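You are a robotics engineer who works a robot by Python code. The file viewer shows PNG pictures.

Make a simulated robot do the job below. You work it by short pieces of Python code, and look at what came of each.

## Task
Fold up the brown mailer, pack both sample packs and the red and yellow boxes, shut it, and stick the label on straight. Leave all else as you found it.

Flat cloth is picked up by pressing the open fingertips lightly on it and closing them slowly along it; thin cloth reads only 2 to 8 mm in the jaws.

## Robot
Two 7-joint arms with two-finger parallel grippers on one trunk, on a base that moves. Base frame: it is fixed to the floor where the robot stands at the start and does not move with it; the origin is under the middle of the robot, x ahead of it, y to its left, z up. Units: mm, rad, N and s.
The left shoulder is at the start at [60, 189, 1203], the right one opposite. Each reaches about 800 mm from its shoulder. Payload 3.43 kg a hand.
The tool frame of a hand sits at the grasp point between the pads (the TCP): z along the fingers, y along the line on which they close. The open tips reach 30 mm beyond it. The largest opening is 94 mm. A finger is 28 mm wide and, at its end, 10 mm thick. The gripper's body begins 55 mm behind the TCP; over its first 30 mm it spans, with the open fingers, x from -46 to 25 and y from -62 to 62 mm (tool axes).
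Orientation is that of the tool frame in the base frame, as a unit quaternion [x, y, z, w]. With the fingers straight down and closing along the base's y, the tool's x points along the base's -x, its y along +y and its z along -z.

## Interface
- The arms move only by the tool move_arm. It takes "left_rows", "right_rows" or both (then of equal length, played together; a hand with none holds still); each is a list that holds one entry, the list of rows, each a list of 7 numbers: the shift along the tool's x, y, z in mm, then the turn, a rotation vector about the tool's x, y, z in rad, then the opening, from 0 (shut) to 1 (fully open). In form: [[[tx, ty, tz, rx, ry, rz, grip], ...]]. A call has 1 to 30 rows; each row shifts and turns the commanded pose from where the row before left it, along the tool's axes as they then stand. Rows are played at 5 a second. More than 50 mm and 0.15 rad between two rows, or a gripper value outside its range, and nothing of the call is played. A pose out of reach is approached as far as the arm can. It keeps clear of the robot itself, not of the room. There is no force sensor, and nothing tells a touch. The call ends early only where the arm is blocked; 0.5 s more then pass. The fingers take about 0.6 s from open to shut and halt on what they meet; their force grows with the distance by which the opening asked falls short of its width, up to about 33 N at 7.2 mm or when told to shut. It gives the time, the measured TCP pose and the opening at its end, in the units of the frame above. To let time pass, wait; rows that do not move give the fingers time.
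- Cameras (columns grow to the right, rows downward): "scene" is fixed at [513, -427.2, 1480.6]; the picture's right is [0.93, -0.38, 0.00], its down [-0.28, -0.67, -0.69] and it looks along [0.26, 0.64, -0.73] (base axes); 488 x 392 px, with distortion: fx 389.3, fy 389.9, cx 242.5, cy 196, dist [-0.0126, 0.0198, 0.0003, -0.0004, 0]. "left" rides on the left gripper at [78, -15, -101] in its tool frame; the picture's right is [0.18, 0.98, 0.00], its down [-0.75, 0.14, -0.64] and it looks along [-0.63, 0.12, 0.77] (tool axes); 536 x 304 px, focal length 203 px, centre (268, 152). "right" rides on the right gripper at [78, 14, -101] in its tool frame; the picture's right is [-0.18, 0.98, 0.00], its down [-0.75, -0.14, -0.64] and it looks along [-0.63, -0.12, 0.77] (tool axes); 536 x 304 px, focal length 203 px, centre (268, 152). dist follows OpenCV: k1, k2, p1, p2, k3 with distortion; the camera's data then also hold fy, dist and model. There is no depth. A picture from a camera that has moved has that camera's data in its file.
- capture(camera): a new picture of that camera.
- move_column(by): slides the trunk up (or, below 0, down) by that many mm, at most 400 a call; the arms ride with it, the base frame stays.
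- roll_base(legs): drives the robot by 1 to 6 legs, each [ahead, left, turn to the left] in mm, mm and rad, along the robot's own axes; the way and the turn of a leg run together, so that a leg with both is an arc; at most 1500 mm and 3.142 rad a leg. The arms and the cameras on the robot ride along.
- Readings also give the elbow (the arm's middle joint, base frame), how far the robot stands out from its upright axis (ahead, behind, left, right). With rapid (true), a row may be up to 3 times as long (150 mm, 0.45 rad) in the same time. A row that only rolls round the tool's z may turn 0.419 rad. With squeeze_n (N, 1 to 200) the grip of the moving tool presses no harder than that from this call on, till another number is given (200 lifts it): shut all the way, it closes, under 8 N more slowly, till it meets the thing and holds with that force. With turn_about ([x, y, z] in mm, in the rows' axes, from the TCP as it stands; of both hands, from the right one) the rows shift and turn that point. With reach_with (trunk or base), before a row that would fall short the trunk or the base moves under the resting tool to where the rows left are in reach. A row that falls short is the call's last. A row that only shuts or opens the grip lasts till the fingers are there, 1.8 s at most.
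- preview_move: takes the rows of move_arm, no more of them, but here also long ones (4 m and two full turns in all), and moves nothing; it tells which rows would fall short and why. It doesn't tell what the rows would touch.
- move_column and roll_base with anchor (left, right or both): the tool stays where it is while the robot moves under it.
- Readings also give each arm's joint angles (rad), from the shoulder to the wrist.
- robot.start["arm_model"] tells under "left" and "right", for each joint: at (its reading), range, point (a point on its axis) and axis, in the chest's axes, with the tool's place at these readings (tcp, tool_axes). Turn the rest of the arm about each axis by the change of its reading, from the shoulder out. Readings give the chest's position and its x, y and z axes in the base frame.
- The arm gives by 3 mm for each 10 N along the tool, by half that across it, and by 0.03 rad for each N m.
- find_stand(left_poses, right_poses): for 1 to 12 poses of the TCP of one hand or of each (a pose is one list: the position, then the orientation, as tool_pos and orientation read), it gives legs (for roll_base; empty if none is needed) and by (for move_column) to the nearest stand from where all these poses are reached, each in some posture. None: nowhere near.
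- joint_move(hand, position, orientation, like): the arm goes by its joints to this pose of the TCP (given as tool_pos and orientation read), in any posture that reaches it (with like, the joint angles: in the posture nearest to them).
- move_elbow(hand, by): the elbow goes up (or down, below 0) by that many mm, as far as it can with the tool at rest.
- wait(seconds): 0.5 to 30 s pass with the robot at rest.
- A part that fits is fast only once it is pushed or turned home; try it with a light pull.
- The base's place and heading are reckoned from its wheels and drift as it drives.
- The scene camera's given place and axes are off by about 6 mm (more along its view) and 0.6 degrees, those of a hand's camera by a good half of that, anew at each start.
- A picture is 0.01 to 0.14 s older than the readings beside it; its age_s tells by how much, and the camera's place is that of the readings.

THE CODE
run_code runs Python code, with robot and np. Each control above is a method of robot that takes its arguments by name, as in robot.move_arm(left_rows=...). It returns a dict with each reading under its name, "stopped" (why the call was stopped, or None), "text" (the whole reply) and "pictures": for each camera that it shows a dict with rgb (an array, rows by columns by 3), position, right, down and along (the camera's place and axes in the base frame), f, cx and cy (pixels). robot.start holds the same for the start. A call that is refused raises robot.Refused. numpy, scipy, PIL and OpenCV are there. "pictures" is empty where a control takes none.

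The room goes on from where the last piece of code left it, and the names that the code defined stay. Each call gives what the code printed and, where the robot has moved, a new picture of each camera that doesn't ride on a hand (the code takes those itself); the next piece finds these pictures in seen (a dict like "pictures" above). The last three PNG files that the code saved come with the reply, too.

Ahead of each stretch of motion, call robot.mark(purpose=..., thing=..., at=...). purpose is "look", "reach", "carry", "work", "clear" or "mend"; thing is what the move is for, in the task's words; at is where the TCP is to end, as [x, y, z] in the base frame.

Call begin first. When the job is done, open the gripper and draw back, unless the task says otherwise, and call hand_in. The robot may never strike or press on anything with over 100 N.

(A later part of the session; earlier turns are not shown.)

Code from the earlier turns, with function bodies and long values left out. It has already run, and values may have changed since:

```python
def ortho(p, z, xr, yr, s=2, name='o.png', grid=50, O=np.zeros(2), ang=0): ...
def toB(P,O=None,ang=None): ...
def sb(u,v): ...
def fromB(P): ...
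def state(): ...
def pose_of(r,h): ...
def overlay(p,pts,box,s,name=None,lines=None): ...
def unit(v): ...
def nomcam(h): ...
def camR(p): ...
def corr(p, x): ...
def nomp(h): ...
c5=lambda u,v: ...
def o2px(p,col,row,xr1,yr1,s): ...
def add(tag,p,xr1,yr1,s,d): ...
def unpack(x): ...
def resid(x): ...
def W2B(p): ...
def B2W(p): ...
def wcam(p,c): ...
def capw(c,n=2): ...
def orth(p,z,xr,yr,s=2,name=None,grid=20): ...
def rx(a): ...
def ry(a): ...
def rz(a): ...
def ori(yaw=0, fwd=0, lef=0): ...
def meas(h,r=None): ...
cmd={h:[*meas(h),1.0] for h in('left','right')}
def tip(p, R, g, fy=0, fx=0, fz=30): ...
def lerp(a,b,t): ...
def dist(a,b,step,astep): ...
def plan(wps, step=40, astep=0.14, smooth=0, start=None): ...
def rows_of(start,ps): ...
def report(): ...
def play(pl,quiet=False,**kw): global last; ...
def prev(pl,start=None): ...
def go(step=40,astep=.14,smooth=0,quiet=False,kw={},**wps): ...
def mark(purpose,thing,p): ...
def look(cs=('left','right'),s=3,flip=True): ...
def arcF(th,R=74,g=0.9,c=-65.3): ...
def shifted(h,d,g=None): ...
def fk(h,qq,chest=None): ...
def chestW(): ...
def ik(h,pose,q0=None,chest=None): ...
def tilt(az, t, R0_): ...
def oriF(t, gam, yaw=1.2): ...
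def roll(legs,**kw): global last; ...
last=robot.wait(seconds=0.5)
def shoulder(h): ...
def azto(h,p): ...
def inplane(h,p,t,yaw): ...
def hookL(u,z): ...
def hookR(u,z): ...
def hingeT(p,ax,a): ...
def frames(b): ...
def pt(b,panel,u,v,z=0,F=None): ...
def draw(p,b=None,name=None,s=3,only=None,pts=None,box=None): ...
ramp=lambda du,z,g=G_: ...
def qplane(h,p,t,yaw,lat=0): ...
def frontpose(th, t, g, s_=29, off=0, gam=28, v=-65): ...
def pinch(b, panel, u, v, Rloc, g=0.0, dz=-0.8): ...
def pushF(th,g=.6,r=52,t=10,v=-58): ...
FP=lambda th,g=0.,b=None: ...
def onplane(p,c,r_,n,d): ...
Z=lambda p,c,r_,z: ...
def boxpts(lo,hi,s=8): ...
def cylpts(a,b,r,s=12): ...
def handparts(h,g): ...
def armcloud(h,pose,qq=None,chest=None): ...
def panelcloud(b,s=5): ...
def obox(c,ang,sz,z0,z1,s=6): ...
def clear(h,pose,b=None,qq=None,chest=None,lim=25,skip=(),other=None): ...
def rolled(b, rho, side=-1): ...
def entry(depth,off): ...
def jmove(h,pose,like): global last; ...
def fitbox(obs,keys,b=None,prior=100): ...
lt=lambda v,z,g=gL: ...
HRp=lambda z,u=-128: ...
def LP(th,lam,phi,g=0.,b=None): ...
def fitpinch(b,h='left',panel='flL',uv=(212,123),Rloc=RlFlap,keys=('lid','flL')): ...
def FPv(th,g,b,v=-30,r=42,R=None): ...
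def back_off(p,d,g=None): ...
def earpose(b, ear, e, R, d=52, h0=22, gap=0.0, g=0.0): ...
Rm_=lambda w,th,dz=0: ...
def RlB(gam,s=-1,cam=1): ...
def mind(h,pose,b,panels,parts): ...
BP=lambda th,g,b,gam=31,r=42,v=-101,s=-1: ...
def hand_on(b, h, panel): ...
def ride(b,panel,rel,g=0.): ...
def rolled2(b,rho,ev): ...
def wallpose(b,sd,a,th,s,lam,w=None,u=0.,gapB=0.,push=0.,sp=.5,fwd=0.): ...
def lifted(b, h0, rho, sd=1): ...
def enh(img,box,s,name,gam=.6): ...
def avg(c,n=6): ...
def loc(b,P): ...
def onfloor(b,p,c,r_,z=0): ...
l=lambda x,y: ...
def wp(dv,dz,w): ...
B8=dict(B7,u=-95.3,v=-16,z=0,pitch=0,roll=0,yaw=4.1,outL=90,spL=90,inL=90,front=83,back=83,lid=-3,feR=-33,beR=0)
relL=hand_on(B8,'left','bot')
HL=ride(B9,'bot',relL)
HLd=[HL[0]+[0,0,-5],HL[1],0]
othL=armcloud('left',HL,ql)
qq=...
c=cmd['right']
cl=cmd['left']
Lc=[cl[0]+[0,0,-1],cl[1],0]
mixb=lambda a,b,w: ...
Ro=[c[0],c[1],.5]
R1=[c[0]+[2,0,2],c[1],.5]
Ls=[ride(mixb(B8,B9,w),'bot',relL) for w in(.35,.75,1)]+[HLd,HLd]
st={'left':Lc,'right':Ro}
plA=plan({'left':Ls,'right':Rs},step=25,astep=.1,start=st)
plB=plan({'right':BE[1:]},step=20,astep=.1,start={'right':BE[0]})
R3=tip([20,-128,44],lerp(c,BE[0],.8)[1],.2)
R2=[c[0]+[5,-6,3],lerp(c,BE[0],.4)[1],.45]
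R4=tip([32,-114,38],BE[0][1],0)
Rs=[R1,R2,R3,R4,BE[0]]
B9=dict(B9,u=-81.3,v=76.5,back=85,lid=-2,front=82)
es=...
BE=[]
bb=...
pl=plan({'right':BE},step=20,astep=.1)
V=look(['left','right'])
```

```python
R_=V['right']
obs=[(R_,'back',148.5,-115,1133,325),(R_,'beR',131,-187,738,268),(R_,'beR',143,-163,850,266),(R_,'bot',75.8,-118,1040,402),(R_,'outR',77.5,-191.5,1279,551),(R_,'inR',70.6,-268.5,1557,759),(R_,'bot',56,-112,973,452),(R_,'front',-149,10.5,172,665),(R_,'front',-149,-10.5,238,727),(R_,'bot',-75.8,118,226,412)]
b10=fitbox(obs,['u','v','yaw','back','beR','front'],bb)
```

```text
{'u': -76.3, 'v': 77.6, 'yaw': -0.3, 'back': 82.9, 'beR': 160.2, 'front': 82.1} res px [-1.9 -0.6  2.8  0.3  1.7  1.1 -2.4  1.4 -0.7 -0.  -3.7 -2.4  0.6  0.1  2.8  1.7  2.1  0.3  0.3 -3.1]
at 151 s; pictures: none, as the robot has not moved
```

```python
B9=dict(B9,u=-79,v=77,back=84,beR=86)
T0=shifted('right',[3.2,0,0])
T=[tip([-58,6,52],ori(222,22,29),0),tip([-97,-10,94],ori(202,15,26),0),tip([-168,-52,104],ori(174,10,23),0),tip([-210,-61,80],ori(156,8,21),0)]
es=[(-33,82,ori(146,8,20),17,36),(-33,83,ori(142,8,20),2,32),(0,85,ori(130,7,23),0,32),(30,86,ori(118,6,25),0,32),(60,86,ori(106,5,25),0,32),(90,84,ori(94,3,25),0,32),(120,82,ori(82,1,25),0,32),(145,81,ori(72,0,25),0,32),(165,81,ori(64,0,25),0,32)]
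FE=[earpose(dict(B9,front=fr),'feR',e,R,gap=gap,h0=h0,d=52)[0] for e,fr,R,gap,h0 in es]
plT=plan({'right':T},step=40,astep=.148,smooth=1,start={'right':T0}); plF=plan({'right':FE},step=24,astep=.14,start={'right':T[-1]})
r=prev({'right':[T0]+plT['right']+plF['right']}); print([clear('right',p,B9,lim=14,other=othL) for p in plT['right']])
mark('reach','right front ear of the mailer',FE[0][0])
play({'right':[T0,T0]+plT['right']})
V=look(['right','scene'])
draw(V['right'],B9,'right.png'); draw(V['scene'],B9,'scene.png')
```

```text
23 rows: every row is in reach
['', '', '', '', '', '', '', '', '']
left tcp [-72.  192.9  38.3] err [-1.6  1.   4.6] rot [-0.2 -0.2  0. ] w 13.2 q [-0.03  0.55  0.98  1.62  0.02 -0.33  0.01]
right tcp [-214.1  -71.7  107.5] err [ 0.  -0.1 -0.2] rot [-0.  -0.2 -0.3] w 0.1 q [-0.18  0.28  0.95  2.16 -0.65 -0.56 -1.91]
at 154 s; pictures: scene, right.png, scene.png
```

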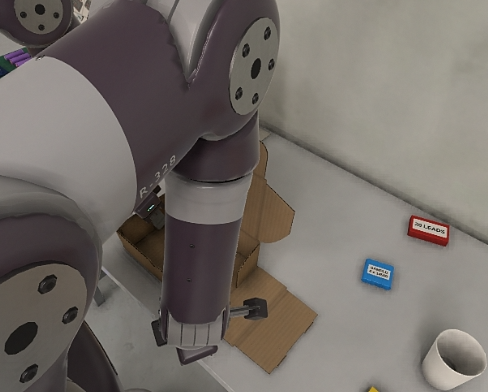

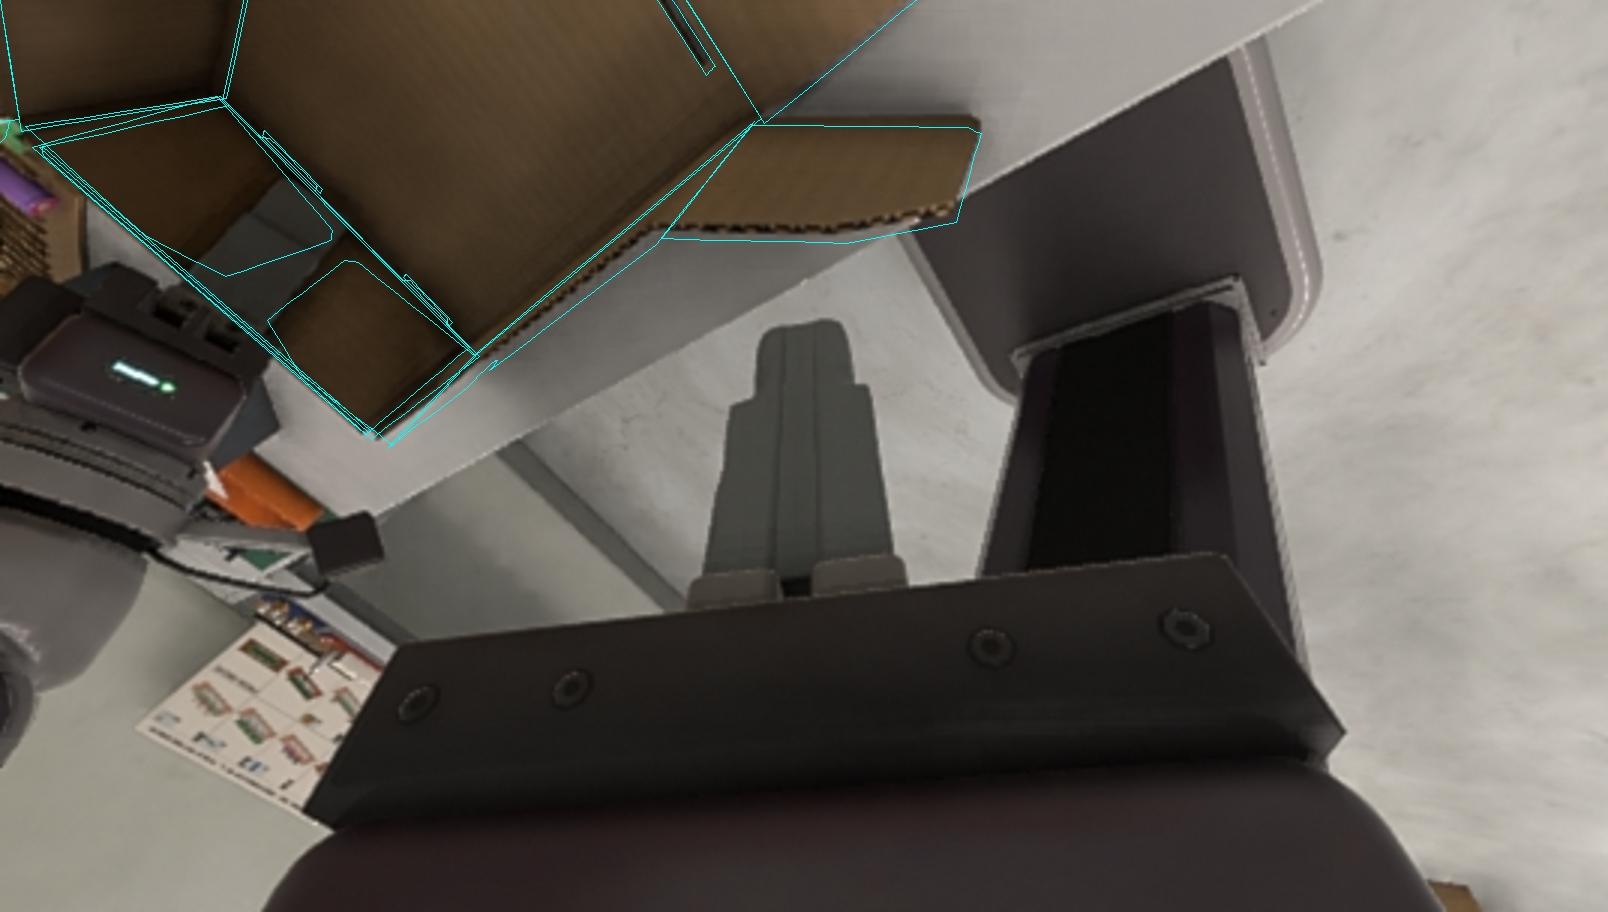

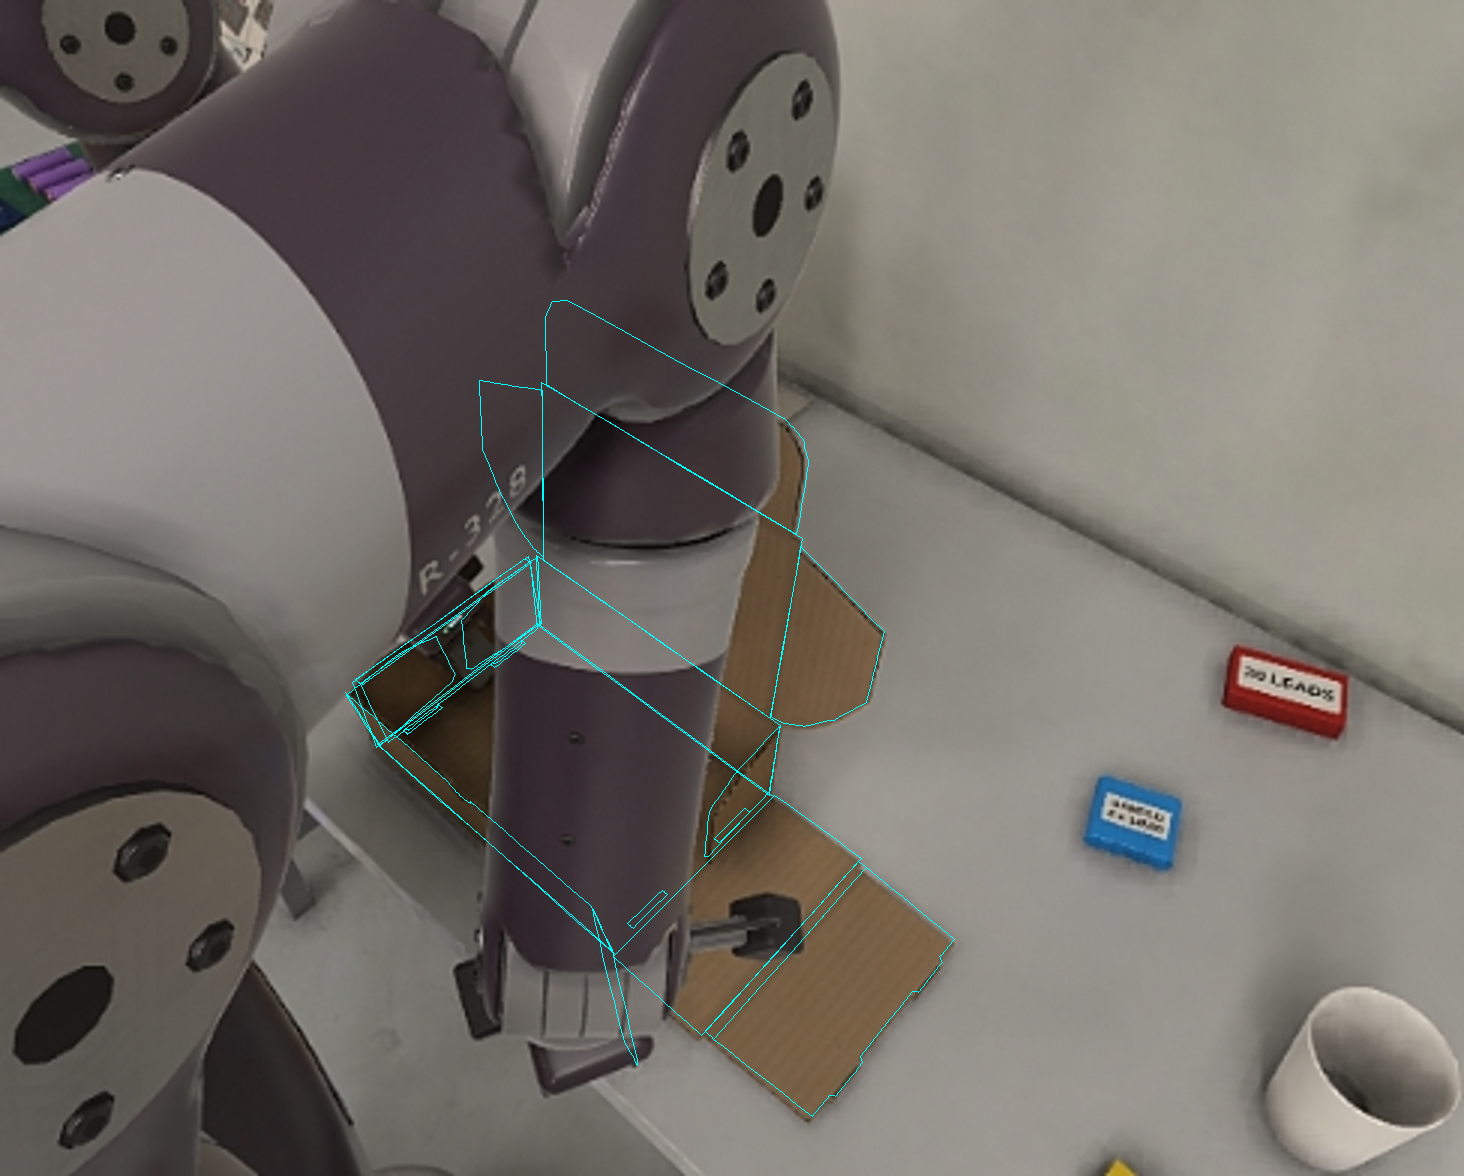

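```python
mark('work','right front ear of the mailer',FE[-1][0])
play(plF)
V=look(['right','scene'])
bb=dict(B9,front=81,feR=165,beR=82)
draw(V['right'],bb,'right.png'); draw(V['scene'],bb,'scene.png')
```

```text
left tcp [-71.9 193.3  38.3] err [-1.6  1.4  4.6] rot [-0.1 -0.2  0.2] w 13.2 q [-0.03  0.55  0.98  1.62  0.03 -0.33  0.01]
right tcp [-132.4   -4.1   64.3] err [-0.5  0.3  1.9] rot [-0.1 -0.   0.1] w 0.1 q [-0.29  0.92  0.26  2.06 -1.09 -0.48  0.23]
at 157 s; pictures: scene, right.png, scene.png
```

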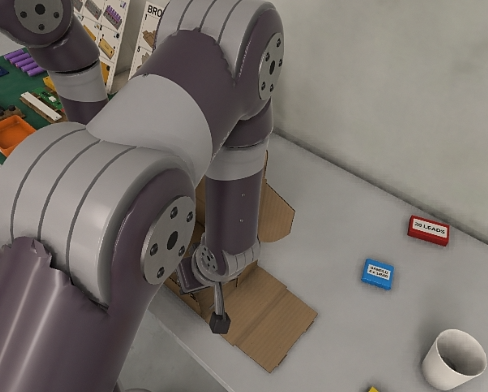

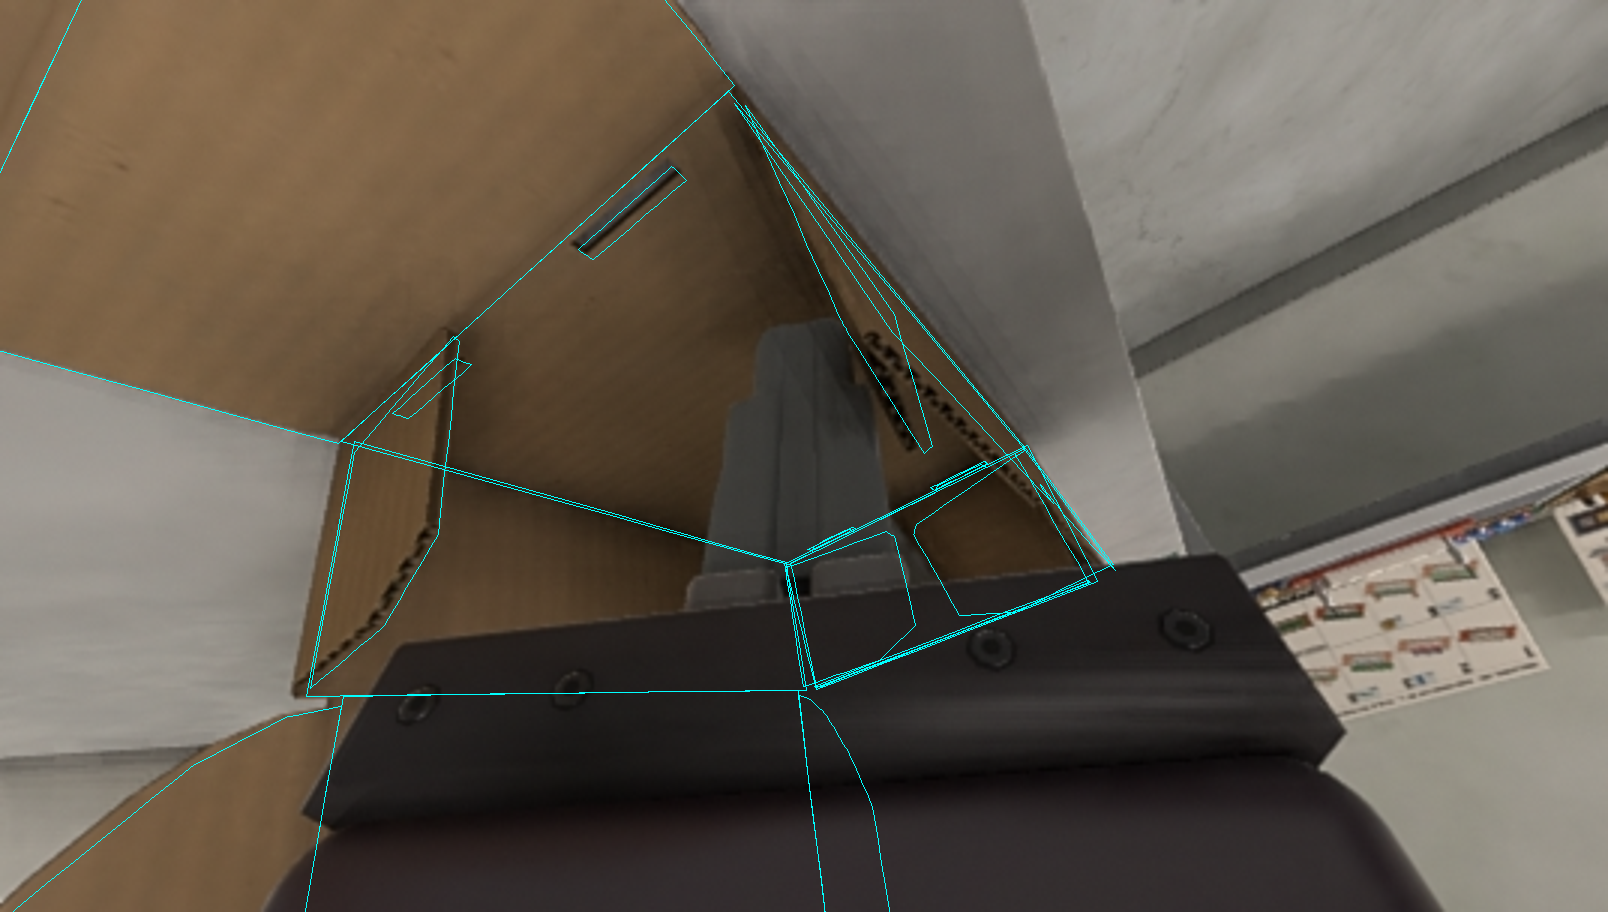

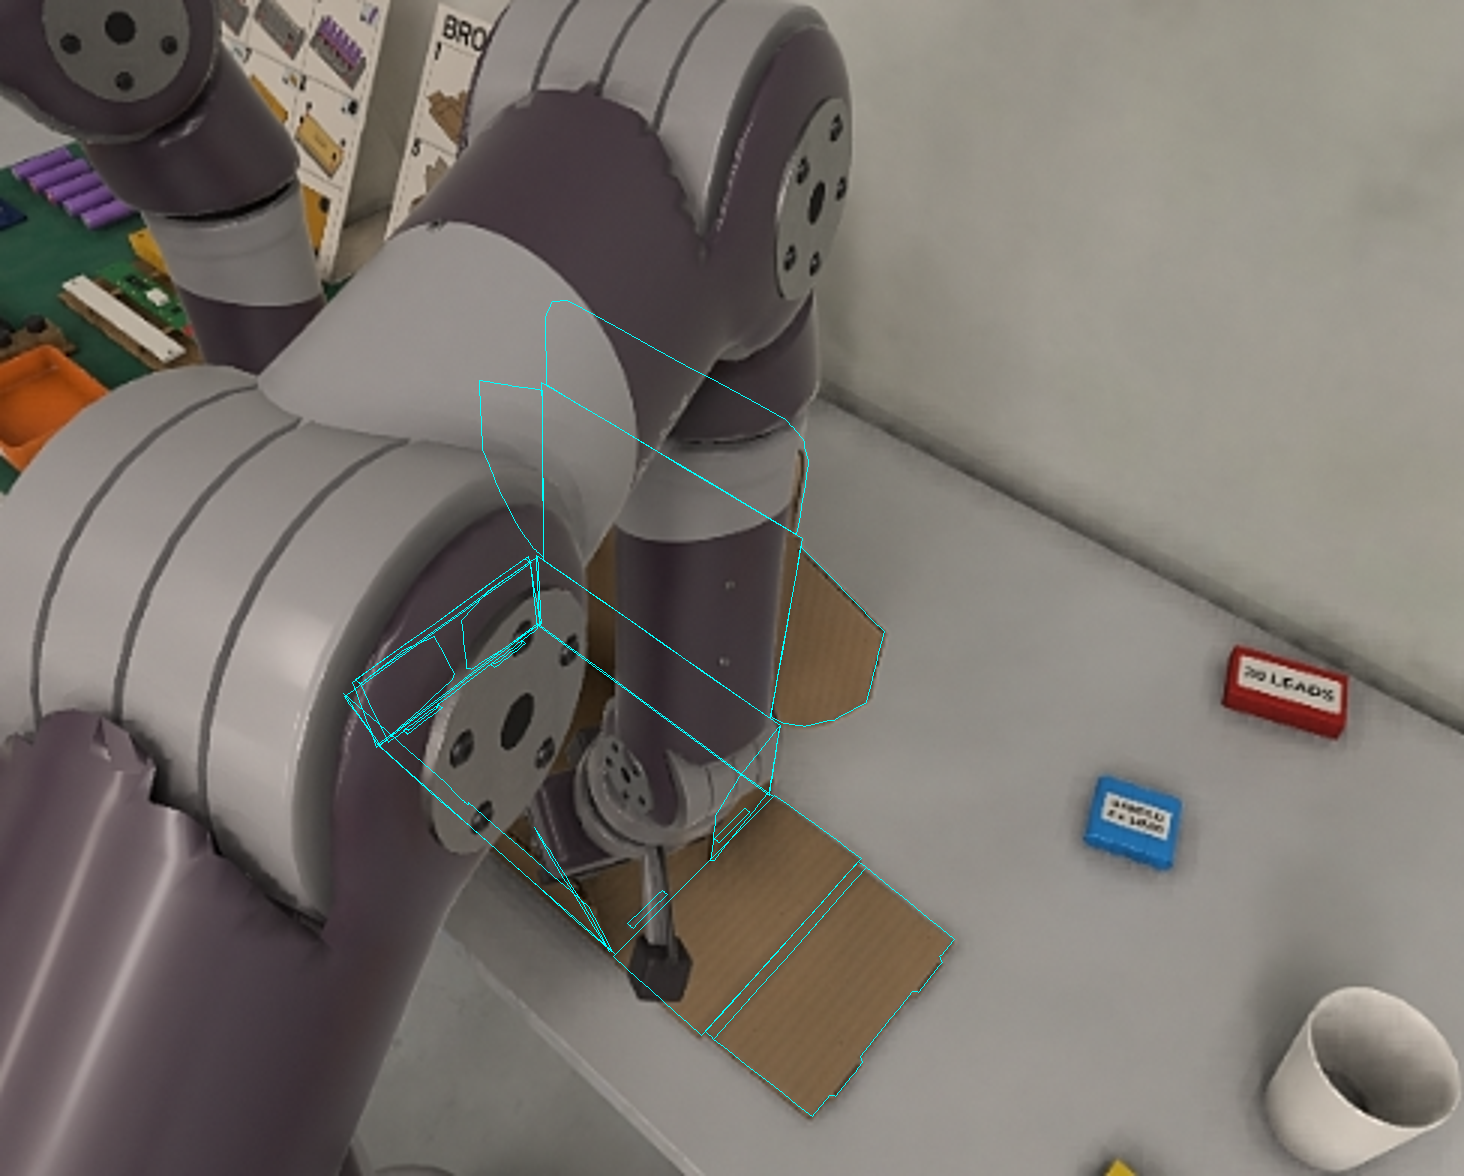

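```python
B9=dict(B9,u=-79.5,v=76.5,front=84,feR=86,beR=82)
relL=(lambda T:(T[:3,:3].T@(HL[0]-T[:3,3]),T[:3,:3].T@HL[1]))(frames(B9)['bot'])
BRr=rolled2(B9,-8.5,135); pL=ride(BRr,'bot',relL); ql=ik('left',pL)[0]; print(ql.round(2),clear('left',pL,None,ql,lim=30),pt(BRr,'inR',0,-268.5).round())
ve=pt(BRr,'inR',0,-268.5)[1]; ub=B9['u']+6
Ra=[tip([-112,-4,58],ori(56,0,27),0),tip([-95,-36,100],ori(44,0,30),0),tip([-82,-120,118],ori(26,0,36),0),tip([ub,ve-16,100],ori(9,0,41),0),tip([ub,ve-22,58],ori(0,0,44),0)]
La=[HLd,HL,lerp(HL,pL,.25),lerp(HL,pL,.8),pL]
plA=plan({'right':Ra,'left':La},step=38,astep=.14,smooth=1); r=prev(plA)
for t,p in enumerate(plA['right']): print(clear('right',p,rolled2(B9,-8.5*min(1,t/len(plA['right'])*1.2),135),lim=18),end=' | ')
U=[tip([ub,ve-12,36],ori(0,0,45),0),tip([ub,ve,19],ori(0,0,47),0),tip([ub+2,ve+18,19],ori(0,0,47),0)]
print([clear('right',p,BRr,lim=25) for p in U])
def rollseq(b,sd,u=10):
    sq=[(22,6,58,47,0,0),(38,14,56,45,0,2),(55,20,54,42,8,5),(72,26,52,39,32,8),(87,34,50,35,52,11),(90,50,49,32,57,12),(90,72,47,29,61,13),(90,95,46,24,None,15),(90,120,46,18,None,17),(90,140,51,11,None,18),(90,152,58,5,None,18),(90,159,63,0,None,18)]
    return [wallpose(b,sd,a,th,s,lam,w,u=u,gapB=1.,fwd=fw) for a,th,s,lam,w,fw in sq]
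WR=rollseq(B9,-1); qq=ik('right',U[-1])[0]
for p,bb in WR:
    qq,er=ik('right',p,qq); print((p[0]+p[1][:,2]*30).round(),round(p[2]*94),qq.round(2),clear('right',p,bb,qq,other=othL,lim=18,skip=[('finger','feR'),('finger','beR')]))
```

```text
[ 0.09  0.65  0.82  1.72 -0.46 -0.38  0.39] finger-table 9 [ -80. -187.   60.]
9 rows: every row is in reach
finger-feR 8 | finger-feR 5 |  |  |  |  |  |  | finger-inR 15 | ['finger-inR 12', 'finger-table 13, finger-inR 13', 'finger-table 13, finger-inR 1']
[ -70. -175.   46.] 0 [ 0.46  1.22  0.03  1.74 -2.15 -0.9   1.75] finger-inR 1
[ -70. -148.   84.] 0 [ 0.39  1.06  0.05  1.9  -2.03 -0.84  1.7 ] finger-inR 2
[ -70. -114.  107.] 8 [ 0.29  0.92  0.09  2.04 -1.83 -0.76  1.61] finger-inR 3
[-70. -82. 111.] 32 [ 0.17  0.84  0.15  2.11 -1.58 -0.69  1.47] finger-inR 2
[-70. -52. 104.] 52 [ 0.03  0.79  0.22  2.13 -1.28 -0.64  1.3 ] finger-inR 3
[-70. -38.  94.] 57 [-0.05  0.78  0.26  2.12 -1.12 -0.6   1.22] finger-inR 3
[-70. -21.  83.] 61 [-0.14  0.78  0.29  2.1  -0.95 -0.57  1.14] finger-outR 7, finger-spR 10, finger-inR 4
[-70. -19.  66.] 62 [-0.22  0.78  0.35  2.06 -0.71 -0.53  0.97] finger-outR 6, finger-spR 15, finger-inR 4
[-70. -20.  49.] 56 [-0.3   0.79  0.41  2.02 -0.43 -0.49  0.77] finger-outR 6, finger-spR 17, finger-inR 5
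[-70. -23.  34.] 49 [-0.38  0.81  0.42  1.98 -0.13 -0.43  0.54] finger-outR 7, finger-spR 15, finger-inR 5
[-70. -25.  23.] 43 [-0.45  0.86  0.38  1.95  0.15 -0.38  0.3 ] finger-outR 6, finger-spR 11, finger-inR 5
[-70. -27.  17.] 38 [-0.5   0.92  0.31  1.95  0.43 -0.36  0.07] finger-bot 13, finger-outR 6, finger-spR 6, finger-inR 5, body-outR 17, body-spR 16, body-inR 16
at 157 s; pictures: scene
```

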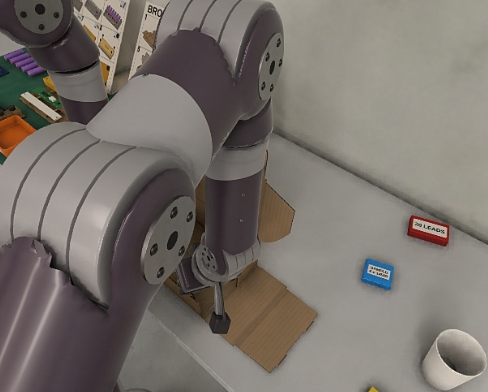

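```python
Ra[0]=tip([-114,0,62],ori(57,0,26),0); Ra[1]=tip([-99,-22,106],ori(45,0,29),0); Ra[2]=tip([-84,-116,122],ori(26,0,36),0)
plA=plan({'right':Ra,'left':La},step=38,astep=.14,smooth=1); r=prev(plA)
mark('reach','right side wall of the mailer',U[-1][0])
play(plA)
V=look(['right','scene'])
draw(V['right'],BRr,'right.png'); draw(V['scene'],BRr,'scene.png')
```

```text
9 rows: every row is in reach
left tcp [-73.2 198.7  41.3] err [-2.9  0.5  0.2] rot [ 0.2 -0.2 -0.1] w 13.2 q [ 0.09  0.59  0.9   1.68 -0.47 -0.38  0.39]
right tcp [ -72.2 -231.2   79.5] err [ 1.3 -1.  -0.1] rot [ 0.3 -0.   0.1] w 0.1 q [ 0.53  1.21 -0.07  1.8  -2.25 -0.88  1.79]
at 160 s; pictures: scene, right.png, scene.png
```

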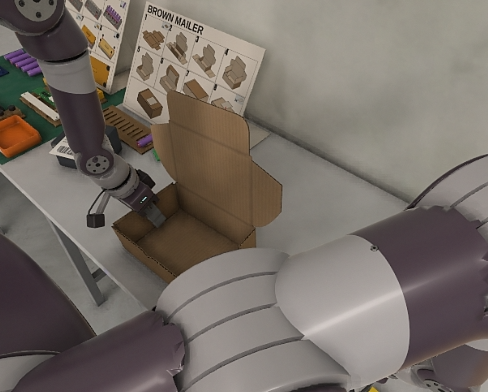

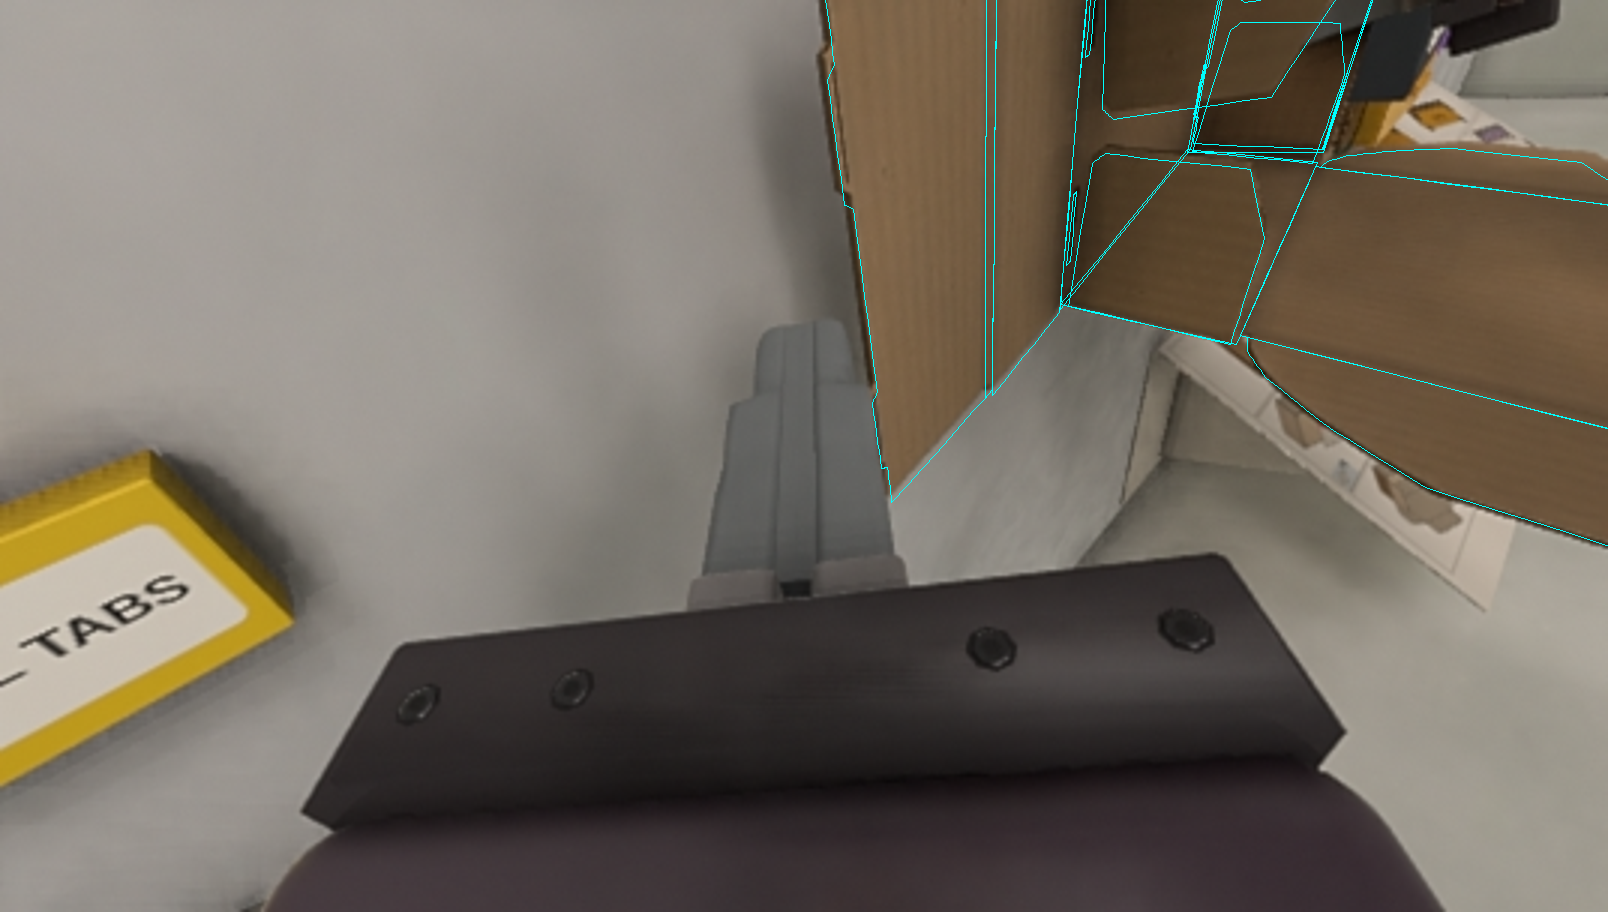

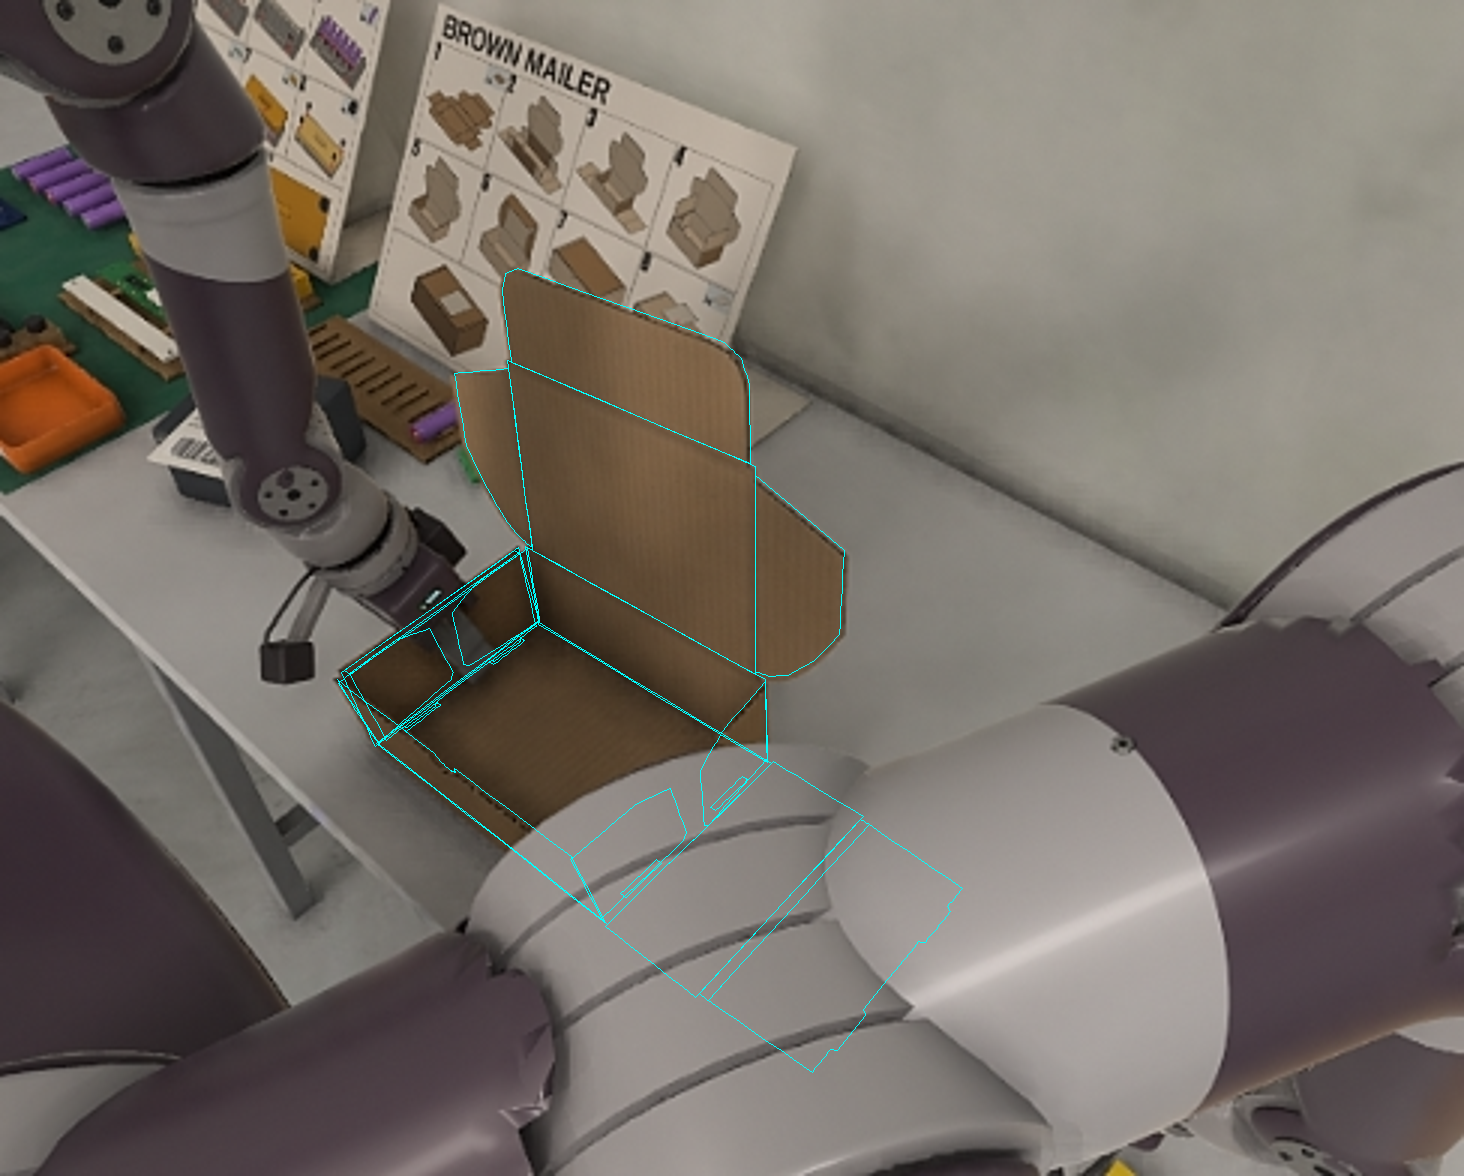

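```python
Wp=[p for p,_ in WR]
w0=[Wp[0][0]+[0,5,-4],Wp[0][1],0]
Rs=U+[w0]+Wp[1:6]; Ls=[pL,pL,pL,lerp(pL,HL,.55),HL,HLd,HLd,HLd,HLd]
pl=plan({'left':Ls,'right':Rs},step=20,astep=.08); r=prev(pl)
mark('work','right side wall of the mailer',Wp[-1][0])
play(pl)
V=look(['right','scene'])
bb=WR[5][1]
draw(V['right'],bb,'right.png',only=['bot','outR','spR','inR','back','lid']); draw(V['scene'],bb,'scene.png')
```

```text
14 rows: every row is in reach
left tcp [-73.5 192.9  38.1] err [-3.1  0.9  4.4] rot [ 0.  -0.2 -0.4] w 13.2 q [-0.03  0.56  1.01  1.59  0.02 -0.33  0.  ]
right tcp [-73.9 -54.7 121.2] err [ 1.8 -1.6  2.2] rot [-0.2  0.1 -0.4] w 57.0 q [-0.05  0.86  0.14  2.18 -1.08 -0.61  1.18]
at 163 s; pictures: scene, right.png, scene.png
```

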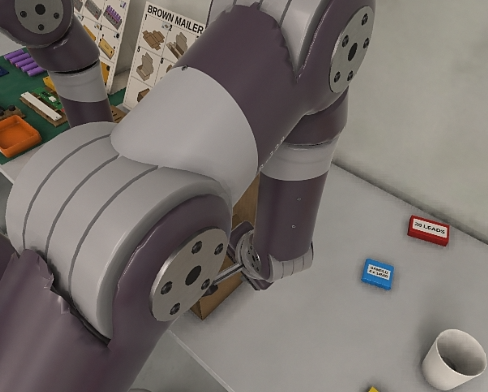

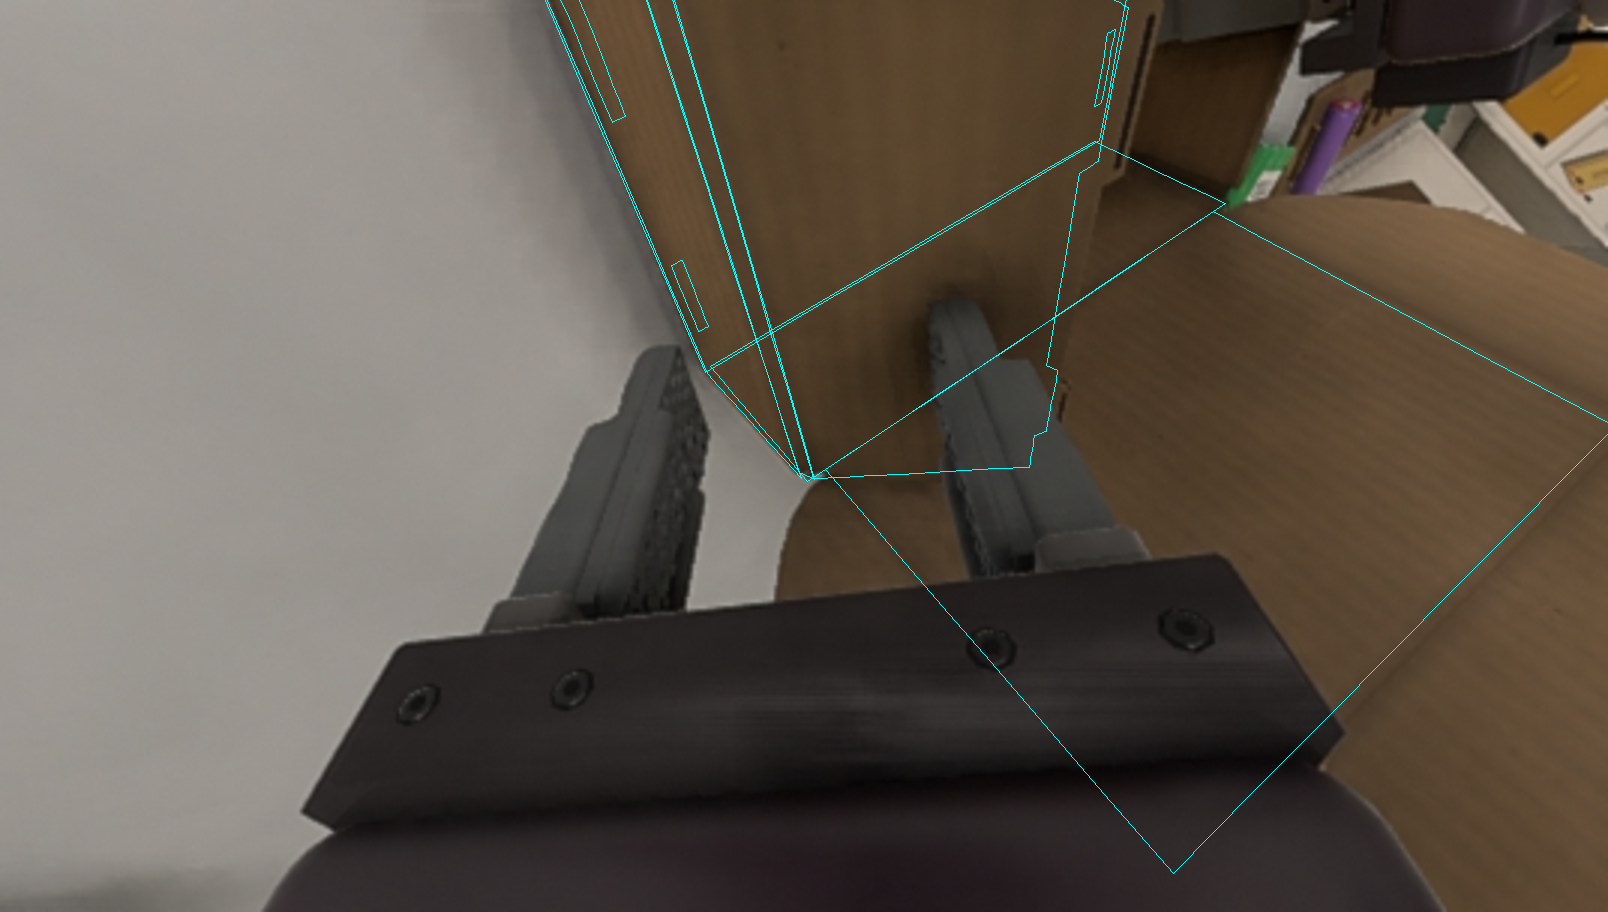

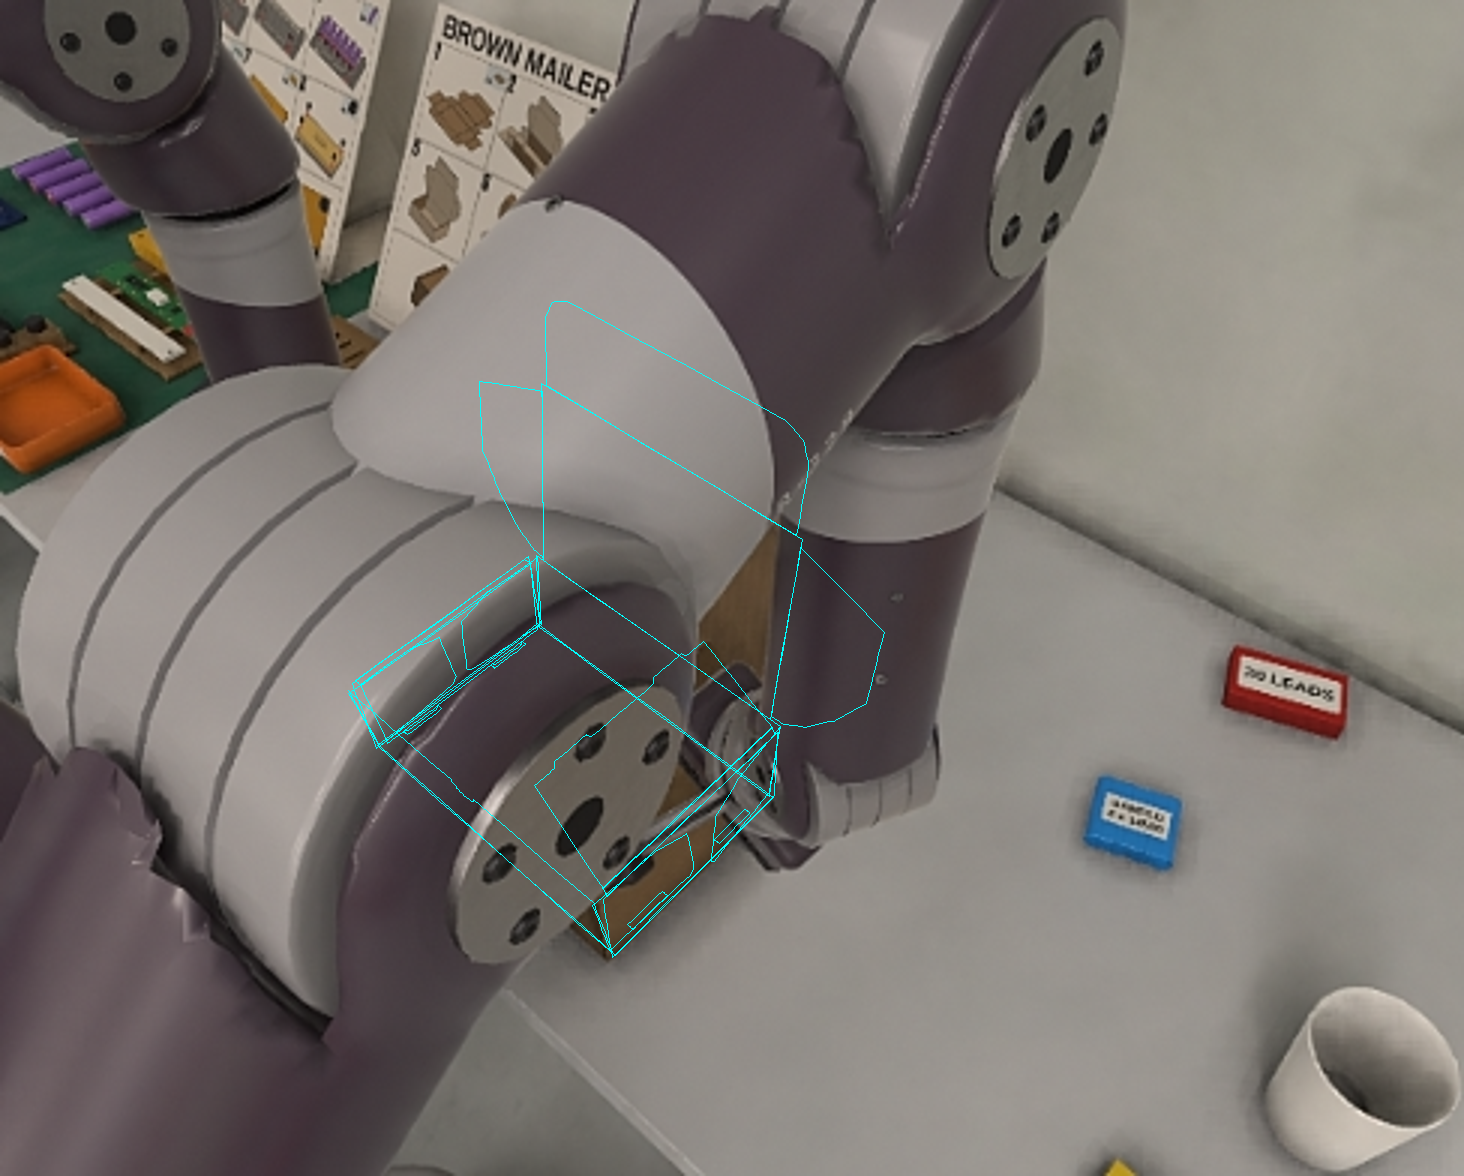

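```python
off=np.array([0,1,-1.5])
Wq=[[p[0]+off,p[1],p[2]] for p in Wp[6:]]
mark('work','right inner wall of the mailer',Wq[-1][0])
go(right=Wq,step=11,astep=.06)
V=look(['right','left'])
bb=WR[-1][1]
draw(V['right'],bb,'right.png',only=['bot','outR','spR','inR','back','front']); draw(V['left'],bb,'left.png',only=['bot','inR'])
```

```text
left tcp [-73.2 193.1  38.1] err [-2.8  1.1  4.4] rot [-0.1 -0.4 -0.3] w 13.2 q [-0.03  0.56  1.01  1.59  0.02 -0.33  0.  ]
right tcp [-78.2 -25.3  44.4] err [0.6 0.7 0.6] rot [ 0.  -0.1  0.2] w 38.1 q [-0.5   0.97  0.26  1.98  0.41 -0.38  0.09]
at 166 s; pictures: scene, right.png, left.png
```

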